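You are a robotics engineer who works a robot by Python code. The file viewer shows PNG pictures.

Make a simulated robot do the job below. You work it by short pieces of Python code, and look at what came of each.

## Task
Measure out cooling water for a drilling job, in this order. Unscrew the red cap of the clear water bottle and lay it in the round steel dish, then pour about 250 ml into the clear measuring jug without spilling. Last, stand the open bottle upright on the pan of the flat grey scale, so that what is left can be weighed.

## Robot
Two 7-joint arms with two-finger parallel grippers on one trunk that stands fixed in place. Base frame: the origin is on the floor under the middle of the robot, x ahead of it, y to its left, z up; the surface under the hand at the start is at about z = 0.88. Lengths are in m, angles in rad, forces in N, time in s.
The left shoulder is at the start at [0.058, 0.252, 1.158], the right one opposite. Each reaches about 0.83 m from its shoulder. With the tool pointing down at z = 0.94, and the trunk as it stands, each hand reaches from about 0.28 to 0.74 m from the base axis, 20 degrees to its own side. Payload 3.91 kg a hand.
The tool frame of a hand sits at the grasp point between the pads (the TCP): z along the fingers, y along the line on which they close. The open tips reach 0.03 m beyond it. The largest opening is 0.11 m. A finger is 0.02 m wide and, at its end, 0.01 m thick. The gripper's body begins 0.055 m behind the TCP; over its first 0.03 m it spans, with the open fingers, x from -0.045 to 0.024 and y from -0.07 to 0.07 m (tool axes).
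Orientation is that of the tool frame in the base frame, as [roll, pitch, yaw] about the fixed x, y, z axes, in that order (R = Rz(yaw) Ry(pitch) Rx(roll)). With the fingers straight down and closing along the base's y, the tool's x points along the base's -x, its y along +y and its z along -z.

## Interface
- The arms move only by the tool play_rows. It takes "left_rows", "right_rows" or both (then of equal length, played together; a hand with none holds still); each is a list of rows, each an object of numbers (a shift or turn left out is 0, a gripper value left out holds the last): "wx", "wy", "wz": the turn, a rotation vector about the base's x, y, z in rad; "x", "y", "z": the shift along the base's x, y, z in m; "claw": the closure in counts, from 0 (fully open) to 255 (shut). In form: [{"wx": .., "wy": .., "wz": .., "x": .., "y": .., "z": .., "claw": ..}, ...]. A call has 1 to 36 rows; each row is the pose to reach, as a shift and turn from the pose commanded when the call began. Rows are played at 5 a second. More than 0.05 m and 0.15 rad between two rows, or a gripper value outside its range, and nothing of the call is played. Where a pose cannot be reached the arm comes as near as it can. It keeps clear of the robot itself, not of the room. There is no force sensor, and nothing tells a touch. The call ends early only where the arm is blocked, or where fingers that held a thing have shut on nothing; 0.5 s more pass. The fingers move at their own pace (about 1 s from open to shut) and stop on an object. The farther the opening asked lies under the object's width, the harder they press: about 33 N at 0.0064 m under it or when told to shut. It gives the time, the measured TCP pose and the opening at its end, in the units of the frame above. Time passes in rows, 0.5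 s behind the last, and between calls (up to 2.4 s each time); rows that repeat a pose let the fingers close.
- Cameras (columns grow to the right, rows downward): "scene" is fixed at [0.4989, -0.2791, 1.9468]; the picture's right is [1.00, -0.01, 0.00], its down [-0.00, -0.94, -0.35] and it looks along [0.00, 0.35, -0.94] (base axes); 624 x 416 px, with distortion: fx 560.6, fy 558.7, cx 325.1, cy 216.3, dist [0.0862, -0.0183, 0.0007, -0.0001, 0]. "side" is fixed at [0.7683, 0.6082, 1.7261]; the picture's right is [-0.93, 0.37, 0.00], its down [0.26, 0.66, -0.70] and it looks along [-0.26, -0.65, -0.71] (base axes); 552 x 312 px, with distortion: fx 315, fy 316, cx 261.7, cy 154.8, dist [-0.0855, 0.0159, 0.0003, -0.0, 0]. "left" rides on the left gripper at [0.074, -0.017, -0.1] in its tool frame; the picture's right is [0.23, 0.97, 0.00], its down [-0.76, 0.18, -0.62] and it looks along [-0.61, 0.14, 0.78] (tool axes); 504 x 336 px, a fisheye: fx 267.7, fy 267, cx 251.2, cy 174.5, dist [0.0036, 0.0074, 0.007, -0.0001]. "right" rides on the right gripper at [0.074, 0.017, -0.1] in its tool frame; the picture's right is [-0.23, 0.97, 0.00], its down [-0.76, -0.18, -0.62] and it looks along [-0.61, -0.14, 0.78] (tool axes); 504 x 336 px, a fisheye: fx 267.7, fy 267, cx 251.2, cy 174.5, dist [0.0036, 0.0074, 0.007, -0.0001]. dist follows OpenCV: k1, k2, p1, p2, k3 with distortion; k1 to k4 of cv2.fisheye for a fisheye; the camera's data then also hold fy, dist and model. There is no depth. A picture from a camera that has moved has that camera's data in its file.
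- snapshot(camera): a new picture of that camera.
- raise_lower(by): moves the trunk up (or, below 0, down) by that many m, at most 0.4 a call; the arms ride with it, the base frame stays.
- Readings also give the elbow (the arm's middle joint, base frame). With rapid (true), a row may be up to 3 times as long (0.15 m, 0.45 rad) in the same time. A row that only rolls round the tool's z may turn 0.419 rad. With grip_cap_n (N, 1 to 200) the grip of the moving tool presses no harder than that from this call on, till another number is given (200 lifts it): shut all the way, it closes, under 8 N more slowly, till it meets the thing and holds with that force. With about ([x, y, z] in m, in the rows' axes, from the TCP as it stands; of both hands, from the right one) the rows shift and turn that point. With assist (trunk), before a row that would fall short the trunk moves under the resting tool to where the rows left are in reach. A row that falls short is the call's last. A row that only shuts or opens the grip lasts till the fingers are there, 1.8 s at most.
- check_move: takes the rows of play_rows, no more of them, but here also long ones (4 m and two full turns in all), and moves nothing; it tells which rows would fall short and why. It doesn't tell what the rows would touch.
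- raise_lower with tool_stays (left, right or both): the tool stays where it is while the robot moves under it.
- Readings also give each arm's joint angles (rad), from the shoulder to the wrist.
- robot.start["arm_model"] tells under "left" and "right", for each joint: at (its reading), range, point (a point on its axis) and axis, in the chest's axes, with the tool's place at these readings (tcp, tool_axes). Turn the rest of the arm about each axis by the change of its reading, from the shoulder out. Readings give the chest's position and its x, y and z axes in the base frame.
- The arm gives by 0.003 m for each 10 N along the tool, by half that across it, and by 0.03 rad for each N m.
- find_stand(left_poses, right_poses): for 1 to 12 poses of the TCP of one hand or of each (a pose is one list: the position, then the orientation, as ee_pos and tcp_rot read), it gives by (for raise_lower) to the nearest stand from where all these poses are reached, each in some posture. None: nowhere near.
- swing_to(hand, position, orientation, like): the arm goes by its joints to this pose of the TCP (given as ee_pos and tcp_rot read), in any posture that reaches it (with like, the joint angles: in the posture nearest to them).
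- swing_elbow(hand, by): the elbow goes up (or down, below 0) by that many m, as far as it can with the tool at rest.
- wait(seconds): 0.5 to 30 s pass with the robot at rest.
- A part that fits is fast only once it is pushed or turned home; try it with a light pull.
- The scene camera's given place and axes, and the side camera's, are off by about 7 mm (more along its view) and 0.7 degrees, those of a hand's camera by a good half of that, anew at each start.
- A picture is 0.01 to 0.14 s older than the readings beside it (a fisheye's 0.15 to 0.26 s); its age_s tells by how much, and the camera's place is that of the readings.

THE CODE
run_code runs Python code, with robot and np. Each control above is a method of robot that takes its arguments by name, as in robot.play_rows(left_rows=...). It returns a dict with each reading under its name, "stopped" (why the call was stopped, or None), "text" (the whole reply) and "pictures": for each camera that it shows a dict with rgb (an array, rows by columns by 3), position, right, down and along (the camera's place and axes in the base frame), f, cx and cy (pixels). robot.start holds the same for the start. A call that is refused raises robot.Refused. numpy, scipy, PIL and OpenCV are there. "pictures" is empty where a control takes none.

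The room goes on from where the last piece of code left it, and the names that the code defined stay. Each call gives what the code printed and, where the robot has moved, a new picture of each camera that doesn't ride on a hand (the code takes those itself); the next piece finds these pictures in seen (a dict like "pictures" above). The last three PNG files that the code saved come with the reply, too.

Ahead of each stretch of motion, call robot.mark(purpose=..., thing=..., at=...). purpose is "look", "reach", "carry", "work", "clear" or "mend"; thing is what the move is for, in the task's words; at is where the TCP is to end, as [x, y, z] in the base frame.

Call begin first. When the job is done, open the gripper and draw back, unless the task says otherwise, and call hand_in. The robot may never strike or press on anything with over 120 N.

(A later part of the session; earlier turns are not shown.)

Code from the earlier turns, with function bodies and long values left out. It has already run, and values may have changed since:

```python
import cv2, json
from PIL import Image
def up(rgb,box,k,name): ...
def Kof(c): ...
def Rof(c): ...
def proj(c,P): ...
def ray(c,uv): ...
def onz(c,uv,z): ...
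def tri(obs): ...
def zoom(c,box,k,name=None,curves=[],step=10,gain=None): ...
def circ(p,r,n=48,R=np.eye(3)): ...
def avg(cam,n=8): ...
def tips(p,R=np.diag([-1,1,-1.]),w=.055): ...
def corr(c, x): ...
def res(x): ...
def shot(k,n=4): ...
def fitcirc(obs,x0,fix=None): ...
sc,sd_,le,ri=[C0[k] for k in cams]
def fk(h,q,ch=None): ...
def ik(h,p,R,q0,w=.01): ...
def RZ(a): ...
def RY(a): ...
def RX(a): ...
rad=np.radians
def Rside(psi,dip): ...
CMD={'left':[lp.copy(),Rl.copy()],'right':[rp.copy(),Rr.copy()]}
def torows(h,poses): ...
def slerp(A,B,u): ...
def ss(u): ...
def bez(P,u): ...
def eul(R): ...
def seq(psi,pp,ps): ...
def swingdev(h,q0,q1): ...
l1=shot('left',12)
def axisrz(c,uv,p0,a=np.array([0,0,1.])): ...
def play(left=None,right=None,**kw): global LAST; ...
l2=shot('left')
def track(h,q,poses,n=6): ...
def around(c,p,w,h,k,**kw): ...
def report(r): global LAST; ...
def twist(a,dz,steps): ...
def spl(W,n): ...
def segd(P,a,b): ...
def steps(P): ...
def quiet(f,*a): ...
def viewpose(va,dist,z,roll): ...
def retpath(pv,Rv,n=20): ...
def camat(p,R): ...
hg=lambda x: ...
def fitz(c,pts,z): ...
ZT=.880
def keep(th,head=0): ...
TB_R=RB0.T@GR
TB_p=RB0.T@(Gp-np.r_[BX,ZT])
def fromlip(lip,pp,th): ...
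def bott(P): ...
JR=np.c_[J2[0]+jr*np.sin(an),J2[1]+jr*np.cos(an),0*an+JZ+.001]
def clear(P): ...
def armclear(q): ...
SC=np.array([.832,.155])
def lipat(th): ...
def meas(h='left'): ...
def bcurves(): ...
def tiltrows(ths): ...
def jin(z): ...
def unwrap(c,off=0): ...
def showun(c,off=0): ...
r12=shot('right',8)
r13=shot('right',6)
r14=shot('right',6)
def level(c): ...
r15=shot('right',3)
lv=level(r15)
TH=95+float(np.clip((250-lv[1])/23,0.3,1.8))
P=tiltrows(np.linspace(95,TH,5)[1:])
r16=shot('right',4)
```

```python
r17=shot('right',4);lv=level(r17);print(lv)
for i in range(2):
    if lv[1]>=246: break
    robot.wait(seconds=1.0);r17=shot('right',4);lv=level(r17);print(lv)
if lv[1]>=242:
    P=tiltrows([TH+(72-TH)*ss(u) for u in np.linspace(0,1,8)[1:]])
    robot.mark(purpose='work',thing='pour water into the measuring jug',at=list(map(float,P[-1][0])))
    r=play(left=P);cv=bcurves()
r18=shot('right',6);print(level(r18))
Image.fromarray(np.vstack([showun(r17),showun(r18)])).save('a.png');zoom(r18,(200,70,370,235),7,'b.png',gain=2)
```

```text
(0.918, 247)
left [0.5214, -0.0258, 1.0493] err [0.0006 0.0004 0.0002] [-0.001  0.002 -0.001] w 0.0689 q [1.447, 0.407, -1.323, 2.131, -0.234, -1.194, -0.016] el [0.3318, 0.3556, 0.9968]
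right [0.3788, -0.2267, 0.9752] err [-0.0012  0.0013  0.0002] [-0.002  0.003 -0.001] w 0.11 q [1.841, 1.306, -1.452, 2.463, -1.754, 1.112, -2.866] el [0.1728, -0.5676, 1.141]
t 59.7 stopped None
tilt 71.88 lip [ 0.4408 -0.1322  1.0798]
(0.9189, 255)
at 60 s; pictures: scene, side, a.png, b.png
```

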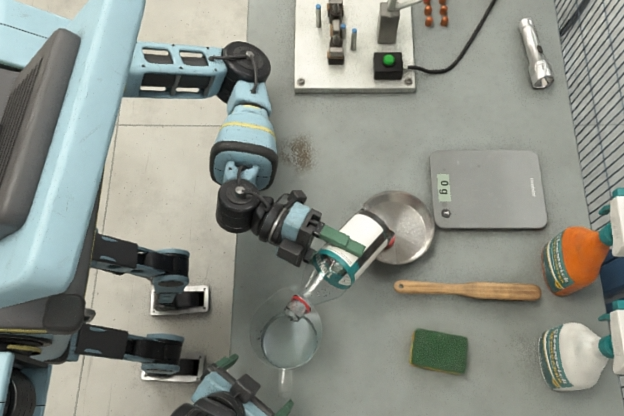

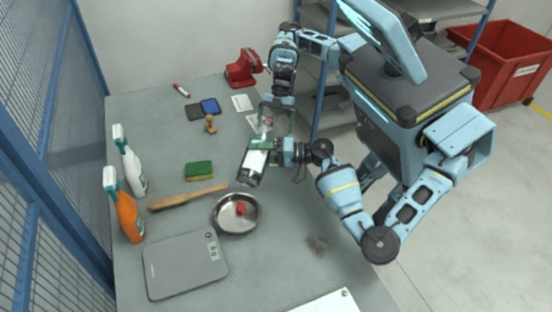

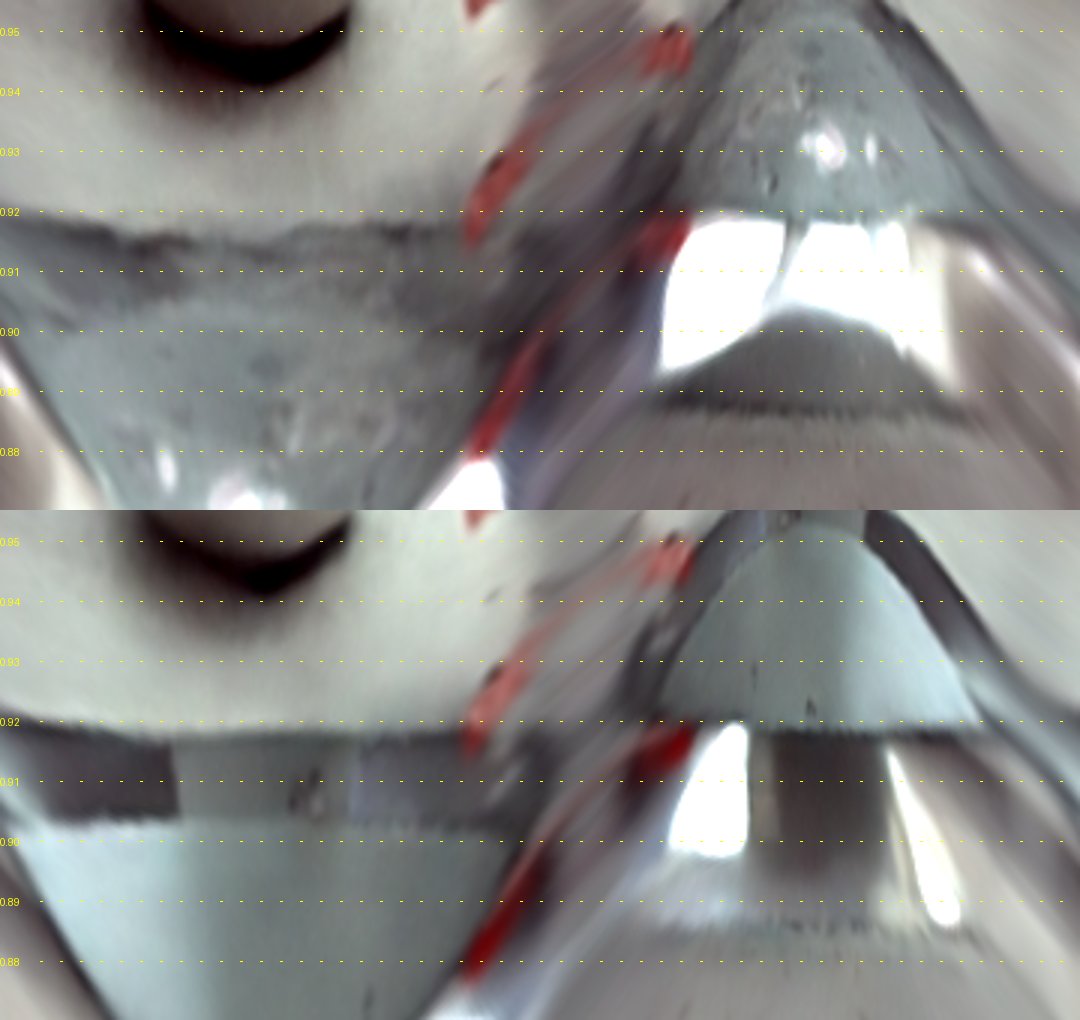

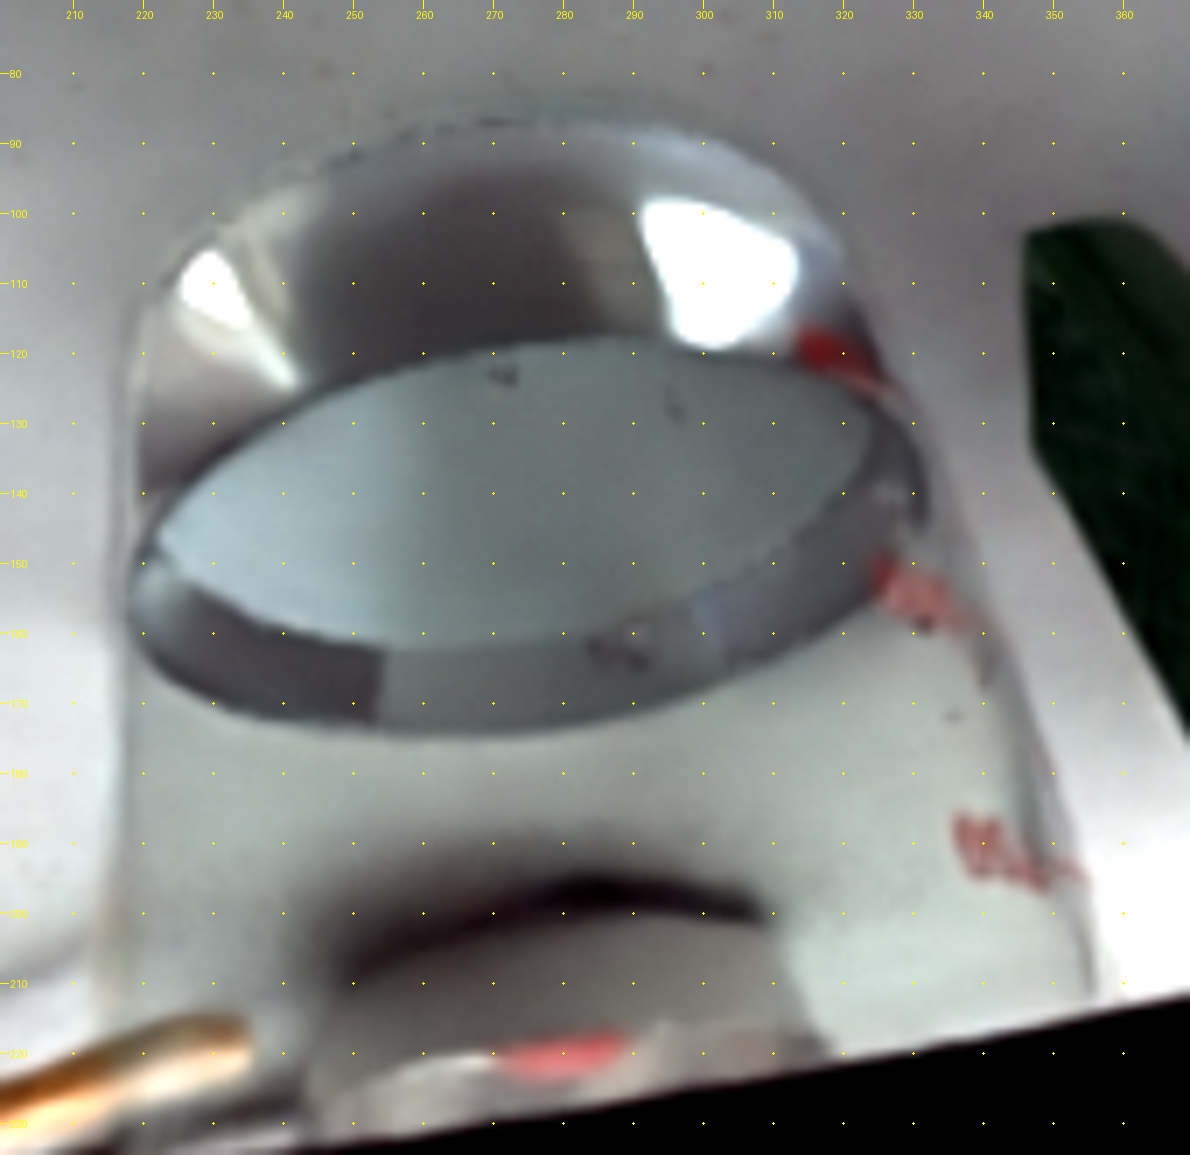

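```python
CH=(np.array(LAST['chest position']),np.array(LAST['chest axes']).T)
def outline(z):
    cs=[onz(sc,uv,z) for uv in[(428.5,149.5),(536,149.5),(548,227.5),(434.5,227.5)]]
    return np.vstack([np.linspace(cs[i],cs[(i+1)%4],20) for i in range(4)]+[onz(sc,uv,z) for uv in[(436.5,173.5),(448.5,173.5),(450.5,200.5),(438.5,200.5)]])
i1=zoom(l1,(310,15,450,95),8,curves=[outline(.899)]);i2=zoom(l2,(345,30,485,110),8,curves=[outline(.899)])
Image.fromarray(np.vstack([i1,i2])).save('a.png')
s18=shot('scene',6);zoom(s18,(415,135,565,245),7,'b.png',gain=3,curves=[circ(np.r_[SC,.899],.0375)],step=20)
p0,R0=CMD['left'];RBs=RZ(rad(-22));Ps=(np.r_[SC,ZT+.0185]+RBs@TB_p,RBs@TB_R)
W=spl([np.r_[p0,72,-40],[.575,.025,1.07,42,-38],[.66,.09,1.075,10,-32],[.76,.14,1.06,0,-25],np.r_[Ps[0]+[-.003,-.001,.025],0,-22],np.r_[Ps[0],0,-22]],24)
carry=[(w[:3],RZ(rad(w[4]))@RX(rad(w[3]))@TB_R) for w in W]
print(robot.check_move(left_rows=torows('left',carry))['text'],steps(carry),level(shot('right')))
q=np.array(LAST['left_joint angles'])
for P in carry:
    q=quiet(track,'left',q,[P],2);print(P[0].round(3),np.array(clear(P)),q.round(2),fk('left',q)[2][3].round(3),armclear(q))
```

```text
every row is in reach (np.float64(0.02483970424831625), 0.13956970238311953) (0.9189, 255)
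[ 0.522 -0.025  1.05 ] [0.021 0.033 0.981 0.981] [ 1.45  0.41 -1.32  2.13 -0.23 -1.18 -0.01] [0.331 0.357 0.997] 0.04
[ 0.526 -0.021  1.052] [0.029 0.03  0.98  0.983] [ 1.44  0.42 -1.3   2.13 -0.2  -1.17  0.01] [0.33  0.36  0.997] 0.04
[ 0.532 -0.015  1.055] [0.041 0.03  0.978 0.988] [ 1.44  0.43 -1.26  2.12 -0.16 -1.15  0.04] [0.329 0.365 0.998] 0.041
[ 0.541 -0.006  1.059] [0.056 0.035 0.975 0.994] [ 1.44  0.45 -1.22  2.12 -0.1  -1.13  0.09] [0.327 0.371 0.999] 0.042
[0.551 0.003 1.064] [0.075 0.047 0.973 1.001] [ 1.43  0.46 -1.17  2.1  -0.02 -1.1   0.13] [0.325 0.377 1.   ] 0.043
[0.563 0.015 1.068] [0.096 0.064 0.971 1.008] [ 1.43  0.48 -1.12  2.08  0.05 -1.06  0.18] [0.323 0.383 1.001] 0.044
[0.578 0.027 1.07 ] [0.119 0.085 0.967 1.009] [ 1.42  0.5  -1.06  2.05  0.14 -1.02  0.23] [0.32  0.389 1.002] 0.045
[0.594 0.041 1.072] [0.145 0.109 0.964 1.007] [ 1.41  0.52 -1.01  2.01  0.22 -0.97  0.28] [0.317 0.394 1.002] 0.045
[0.611 0.055 1.073] [0.172 0.136 0.962 1.006] [ 1.4   0.53 -0.96  1.95  0.31 -0.93  0.33] [0.315 0.398 1.003] 0.046
[0.63  0.07  1.074] [0.2   0.165 0.962 1.006] [ 1.4   0.53 -0.91  1.89  0.39 -0.88  0.37] [0.315 0.4   1.003] 0.046
[0.65  0.084 1.075] [0.225 0.184 0.963 1.007] [ 1.4   0.53 -0.87  1.82  0.46 -0.84  0.39] [0.316 0.4   1.005] 0.048
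[0.671 0.096 1.075] [0.249 0.205 0.964 1.007] [ 1.42  0.52 -0.85  1.74  0.51 -0.8   0.4 ] [0.318 0.398 1.008] 0.051
[0.692 0.109 1.073] [0.272 0.226 0.963 1.006] [ 1.43  0.51 -0.84  1.66  0.55 -0.76  0.39] [0.322 0.395 1.011] 0.054
[0.714 0.12  1.07 ] [0.295 0.247 0.961 1.003] [ 1.45  0.49 -0.83  1.56  0.59 -0.72  0.38] [0.327 0.39  1.015] 0.058
[0.735 0.13  1.066] [0.317 0.267 0.958 1.   ] [ 1.47  0.47 -0.83  1.47  0.62 -0.68  0.36] [0.332 0.383 1.019] 0.062
[0.755 0.138 1.061] [0.337 0.286 0.954 0.995] [ 1.49  0.44 -0.84  1.37  0.65 -0.63  0.33] [0.339 0.375 1.024] 0.067
[0.776 0.145 1.056] [0.357 0.304 0.949 0.99 ] [ 1.52  0.41 -0.85  1.25  0.68 -0.58  0.29] [0.346 0.365 1.031] 0.074
[0.797 0.15  1.049] [0.377 0.322 0.942 0.983] [ 1.56  0.37 -0.87  1.12  0.72 -0.52  0.23] [0.354 0.352 1.039] 0.082
[0.813 0.154 1.041] [0.392 0.337 0.934 0.975] [ 1.59  0.34 -0.89  1.    0.78 -0.47  0.17] [0.361 0.34  1.046] 0.089
[0.822 0.156 1.033] [0.4   0.345 0.926 0.967] [ 1.61  0.31 -0.9   0.93  0.82 -0.43  0.12] [0.364 0.332 1.05 ] 0.093
[0.824 0.157 1.024] [0.403 0.347 0.917 0.958] [ 1.6   0.3  -0.91  0.9   0.85 -0.4   0.1 ] [0.364 0.329 1.048] 0.091
[0.825 0.157 1.014] [0.404 0.349 0.907 0.948] [ 1.6   0.3  -0.92  0.88  0.87 -0.38  0.07] [0.364 0.327 1.046] 0.089
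[0.826 0.158 1.008] [0.404 0.35  0.901 0.942] [ 1.59  0.29 -0.93  0.86  0.88 -0.36  0.06] [0.364 0.326 1.044] 0.087
[0.826 0.158 1.005] [0.404 0.35  0.898 0.939] [ 1.59  0.29 -0.93  0.86  0.88 -0.36  0.06] [0.363 0.325 1.043] 0.086
at 60 s; pictures: scene, side, a.png, b.png
```

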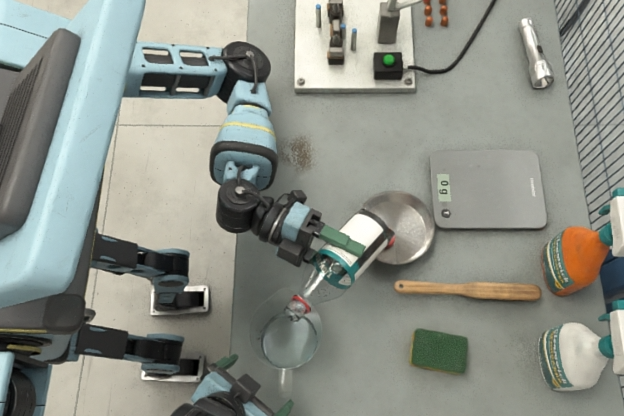

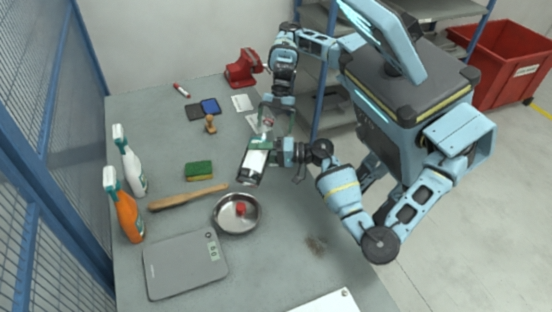

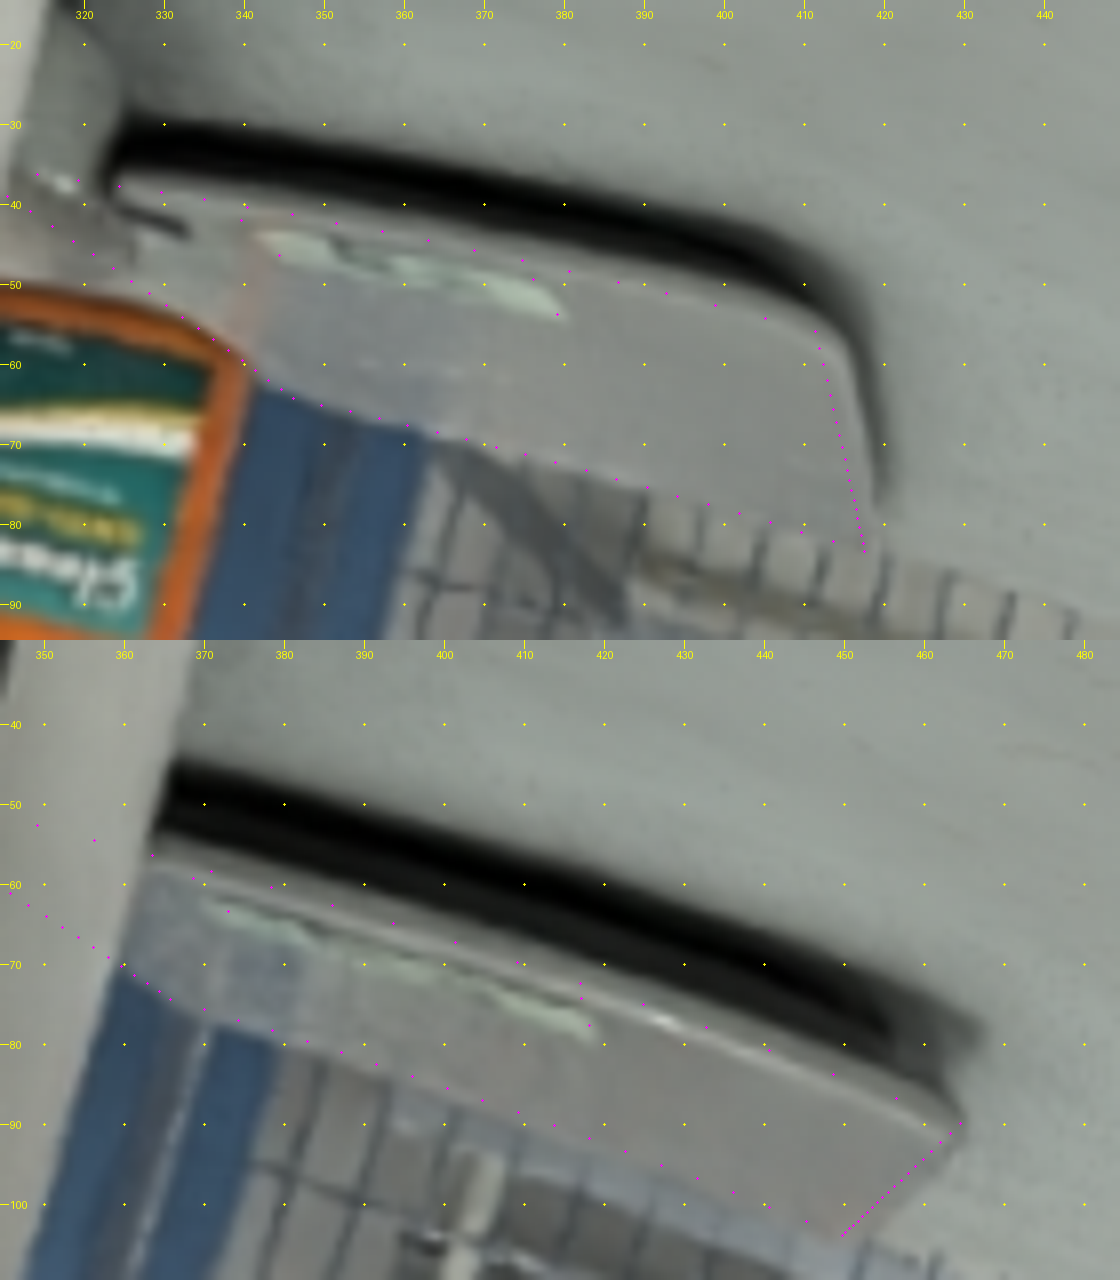

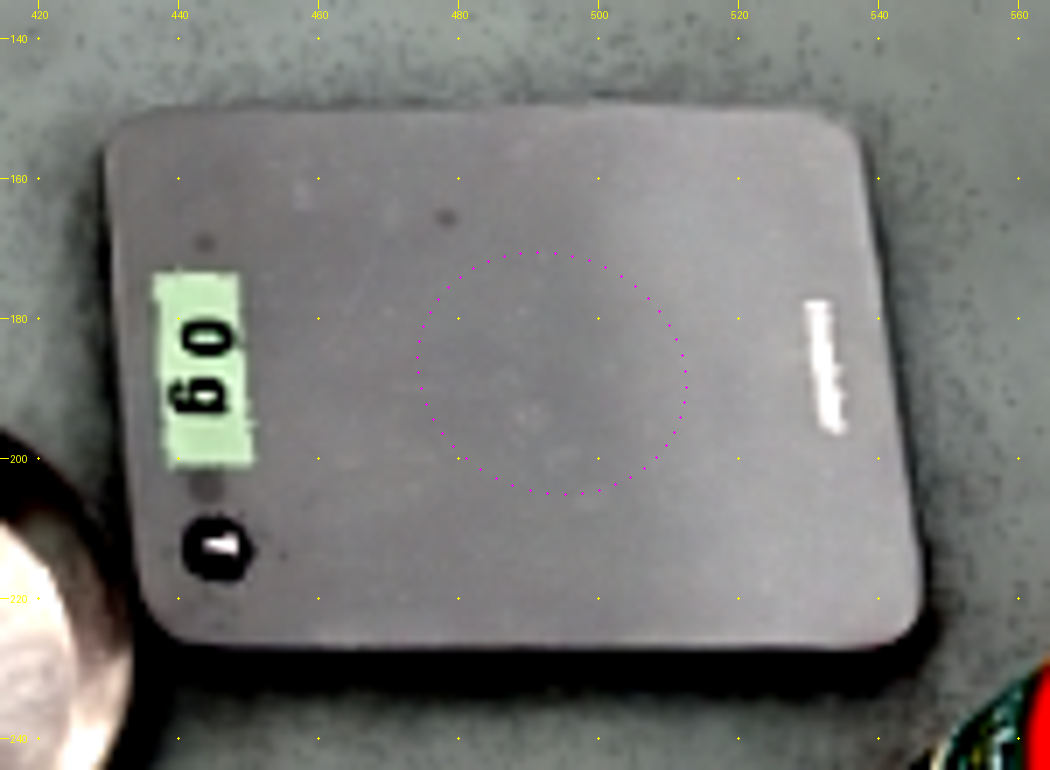

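```python
robot.mark(purpose='carry',thing='open water bottle',at=list(map(float,Ps[0])))
r=play(left=carry);cv=bcurves()
s19=shot('scene');d19=shot('side');l19=shot('left')
zoom(s19,(380,90,580,250),6,'a.png',step=20);zoom(d19,(110,170,290,312),6,'b.png',step=20);zoom(l19,(0,0,504,260),2,'c.png',step=20)
```

```text
left [0.8255, 0.1593, 1.0053] err [-0.0002  0.0018 -0.    ] [ 0.001 -0.004 -0.003] w 0.0685 q [1.587, 0.298, -0.939, 0.862, 0.887, -0.347, 0.061] el [0.3623, 0.3263, 1.0457]
right [0.3788, -0.2266, 0.9752] err [-0.0012  0.0014  0.0002] [-0.002  0.003 -0.001] w 0.11 q [1.836, 1.306, -1.456, 2.461, -1.758, 1.108, -2.866] el [0.1735, -0.5641, 1.1399]
t 65.4 stopped None
tilt 0.21 lip [0.8266 0.1451 1.1415]
at 65 s; pictures: scene, side, a.png, b.png, c.png
```

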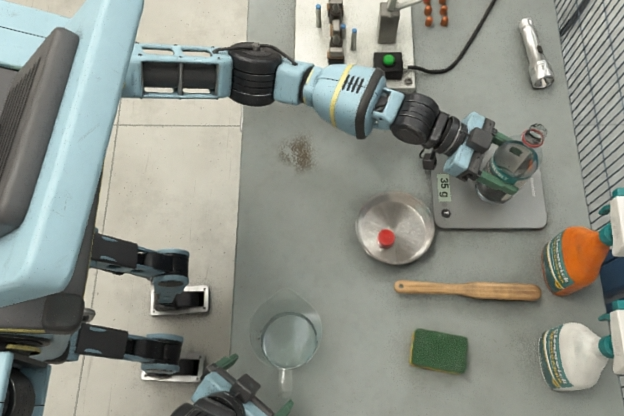

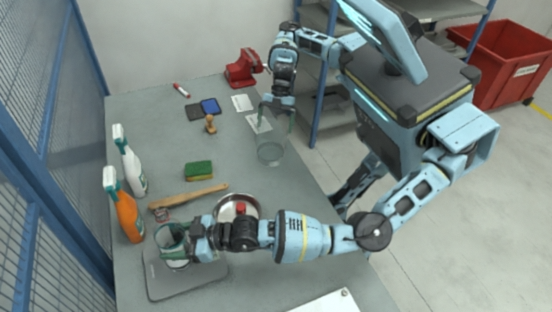

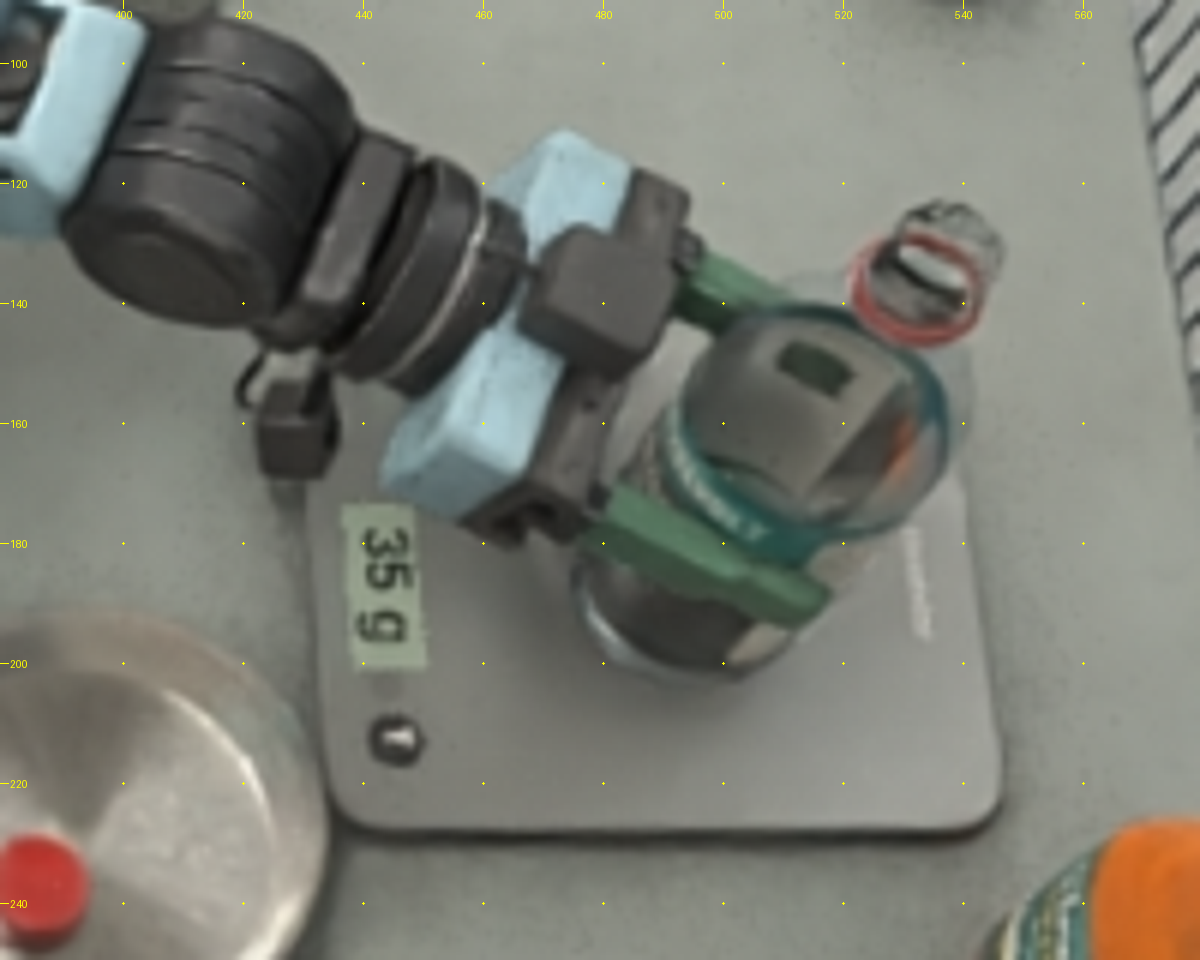

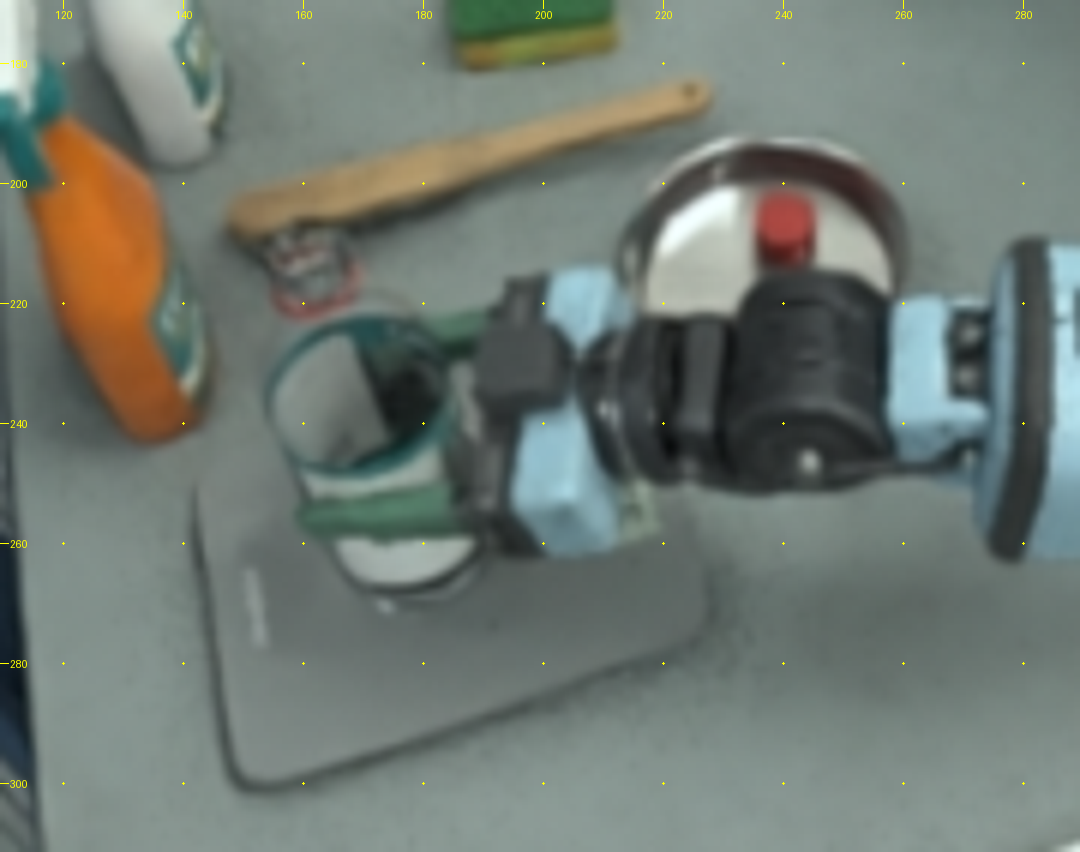

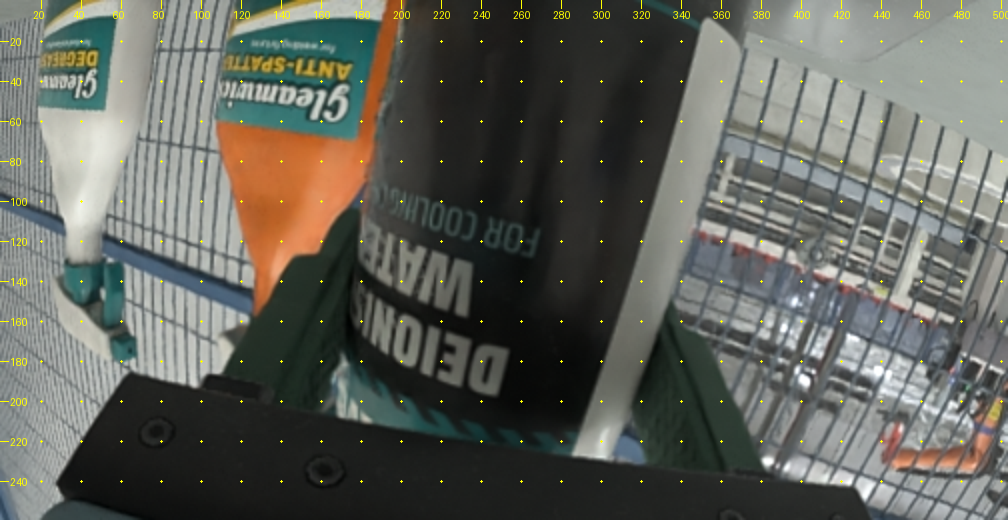

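```python
p0,R0=CMD['left'];pe=p0-.135*R0[:,2]+[0,0,.03]
PL=[(p0,R0,0)]+[(bez([p0,p0-.08*R0[:,2],pe],ss(u)),R0,0) for u in np.linspace(0,1,8)[1:]]
p1,R1=CMD['right'];pf=p1+[0,-.075,.09]
PR=[(bez([p1,p1+[-.002,-.05,.025],pf],ss(u)),RZ(-.3*ss(u))@R1,0) for u in np.linspace(0,1,8)[1:]]
c1=robot.check_move(left_rows=torows('left',PL))['text'];c2=robot.check_move(right_rows=torows('right',PR))['text'];print(c1,c2,level(shot('right')))
if c1.startswith('every') and c2.startswith('every'):
    robot.mark(purpose='clear',thing='open water bottle',at=list(map(float,pe)));r=play(left=PL)
    robot.mark(purpose='clear',thing='clear measuring jug',at=list(map(float,pf)));r=play(right=PR)
s20=shot('scene',8);d20=shot('side');l20=shot('left')
zoom(s20,(230,100,580,416),4,'a.png',step=0);zoom(s20,(225,250,380,416),7,'b.png',gain=3,step=0,curves=[JR]);Image.fromarray(np.rot90(np.array(zoom(l20,(0,0,504,260),2,step=0)),2)).save('c.png')
```

```text
every row is in reach every row is in reach (0.9186, 252)
left [0.7049, 0.2076, 1.0708] err [0.0001 0.0012 0.0005] [ 0.001  0.002 -0.001] w 0.1102 q [1.375, 0.66, -0.752, 1.653, 0.628, -0.721, 0.433] el [0.2964, 0.4388, 1.0165]
right [0.3787, -0.2267, 0.9751] err [-0.0013  0.0013  0.0001] [-0.002  0.003 -0.001] w 0.11 q [1.838, 1.306, -1.454, 2.461, -1.756, 1.108, -2.866] el [0.1735, -0.5641, 1.1399]
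t 67.8 stopped None
left [0.7054, 0.2072, 1.0706] err [0.0006 0.0008 0.0003] [-0.     0.    -0.002] w 0.1102 q [1.375, 0.66, -0.752, 1.651, 0.63, -0.719, 0.431] el [0.2971, 0.4403, 1.0139]
right [0.3804, -0.3022, 1.0646] err [ 0.0004  0.0008 -0.0004] [-0.001  0.    -0.003] w 0.11 q [1.984, 1.504, -1.253, 2.438, -1.508, 1.304, -2.786] el [0.1084, -0.5811, 1.1668]
t 69.7 stopped None
at 70 s; pictures: scene, side, a.png, b.png, c.png
```

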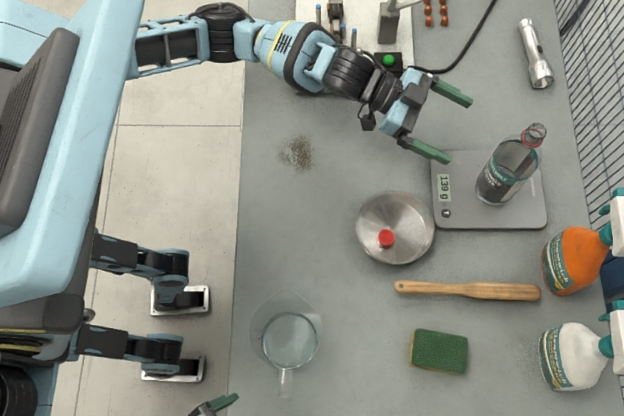

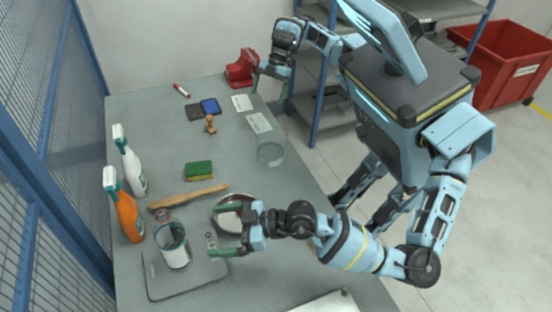

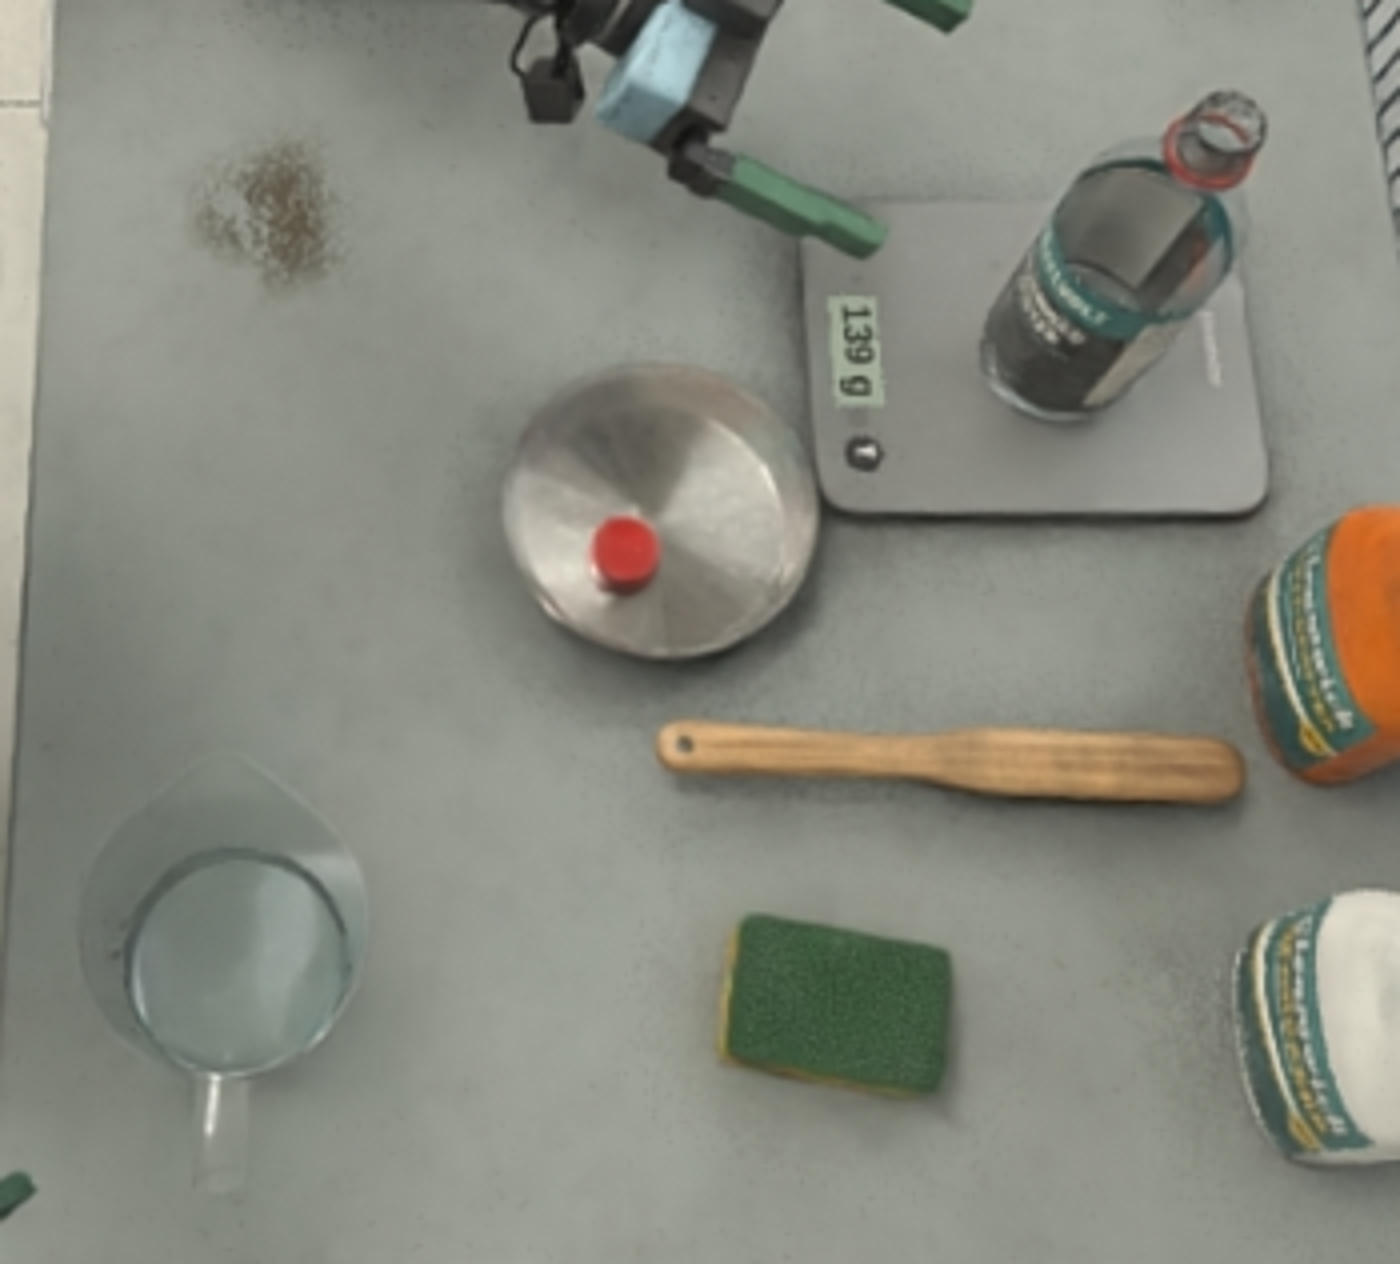

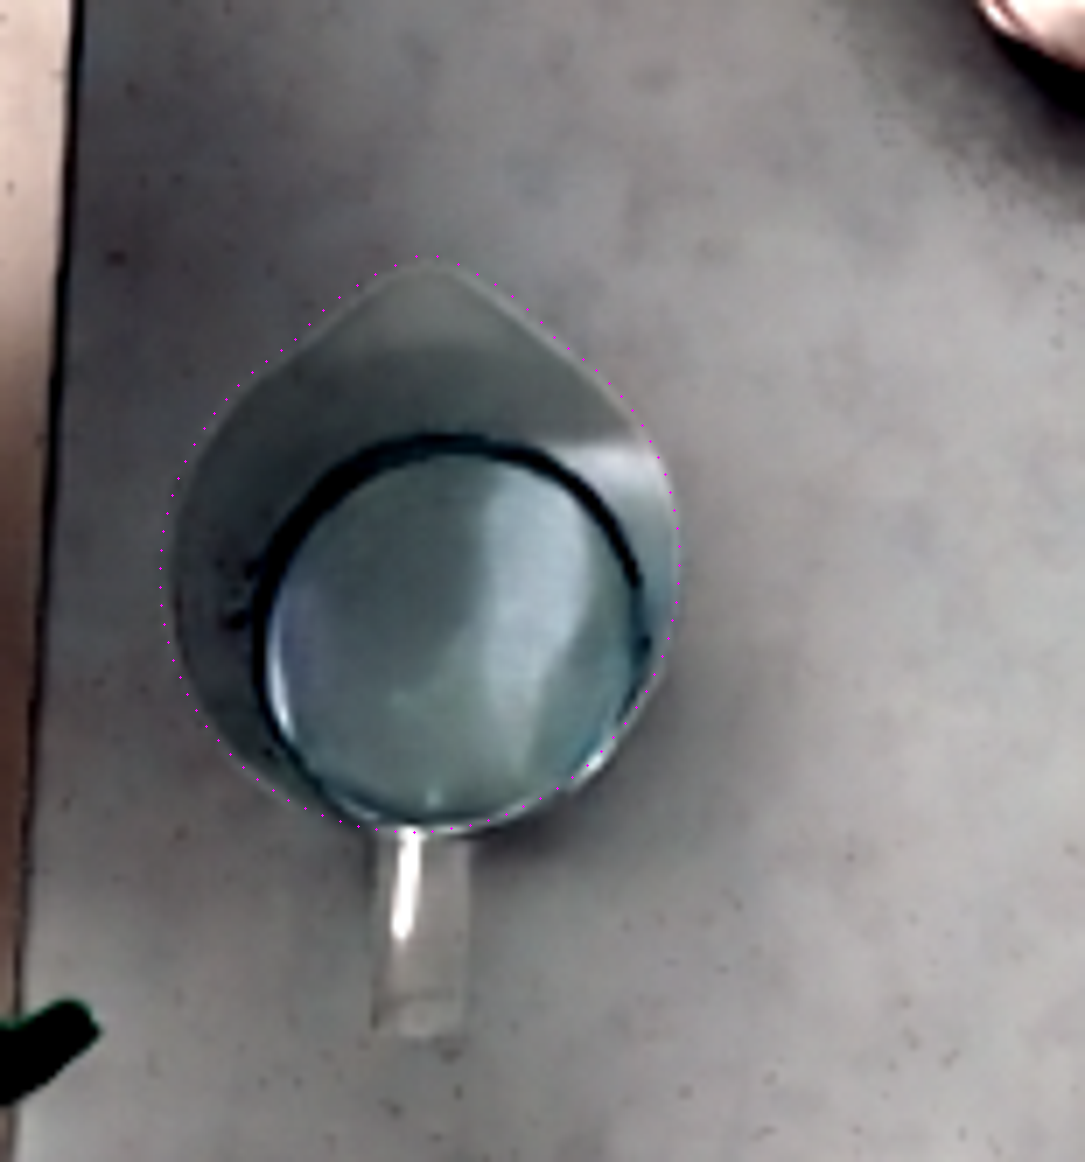

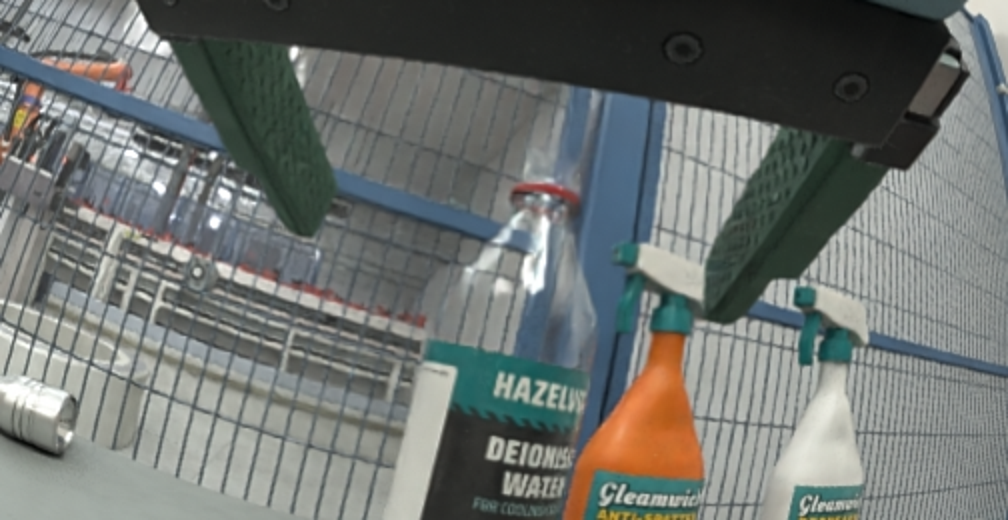

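Request:
hand_in()

```text
Handed in.
```

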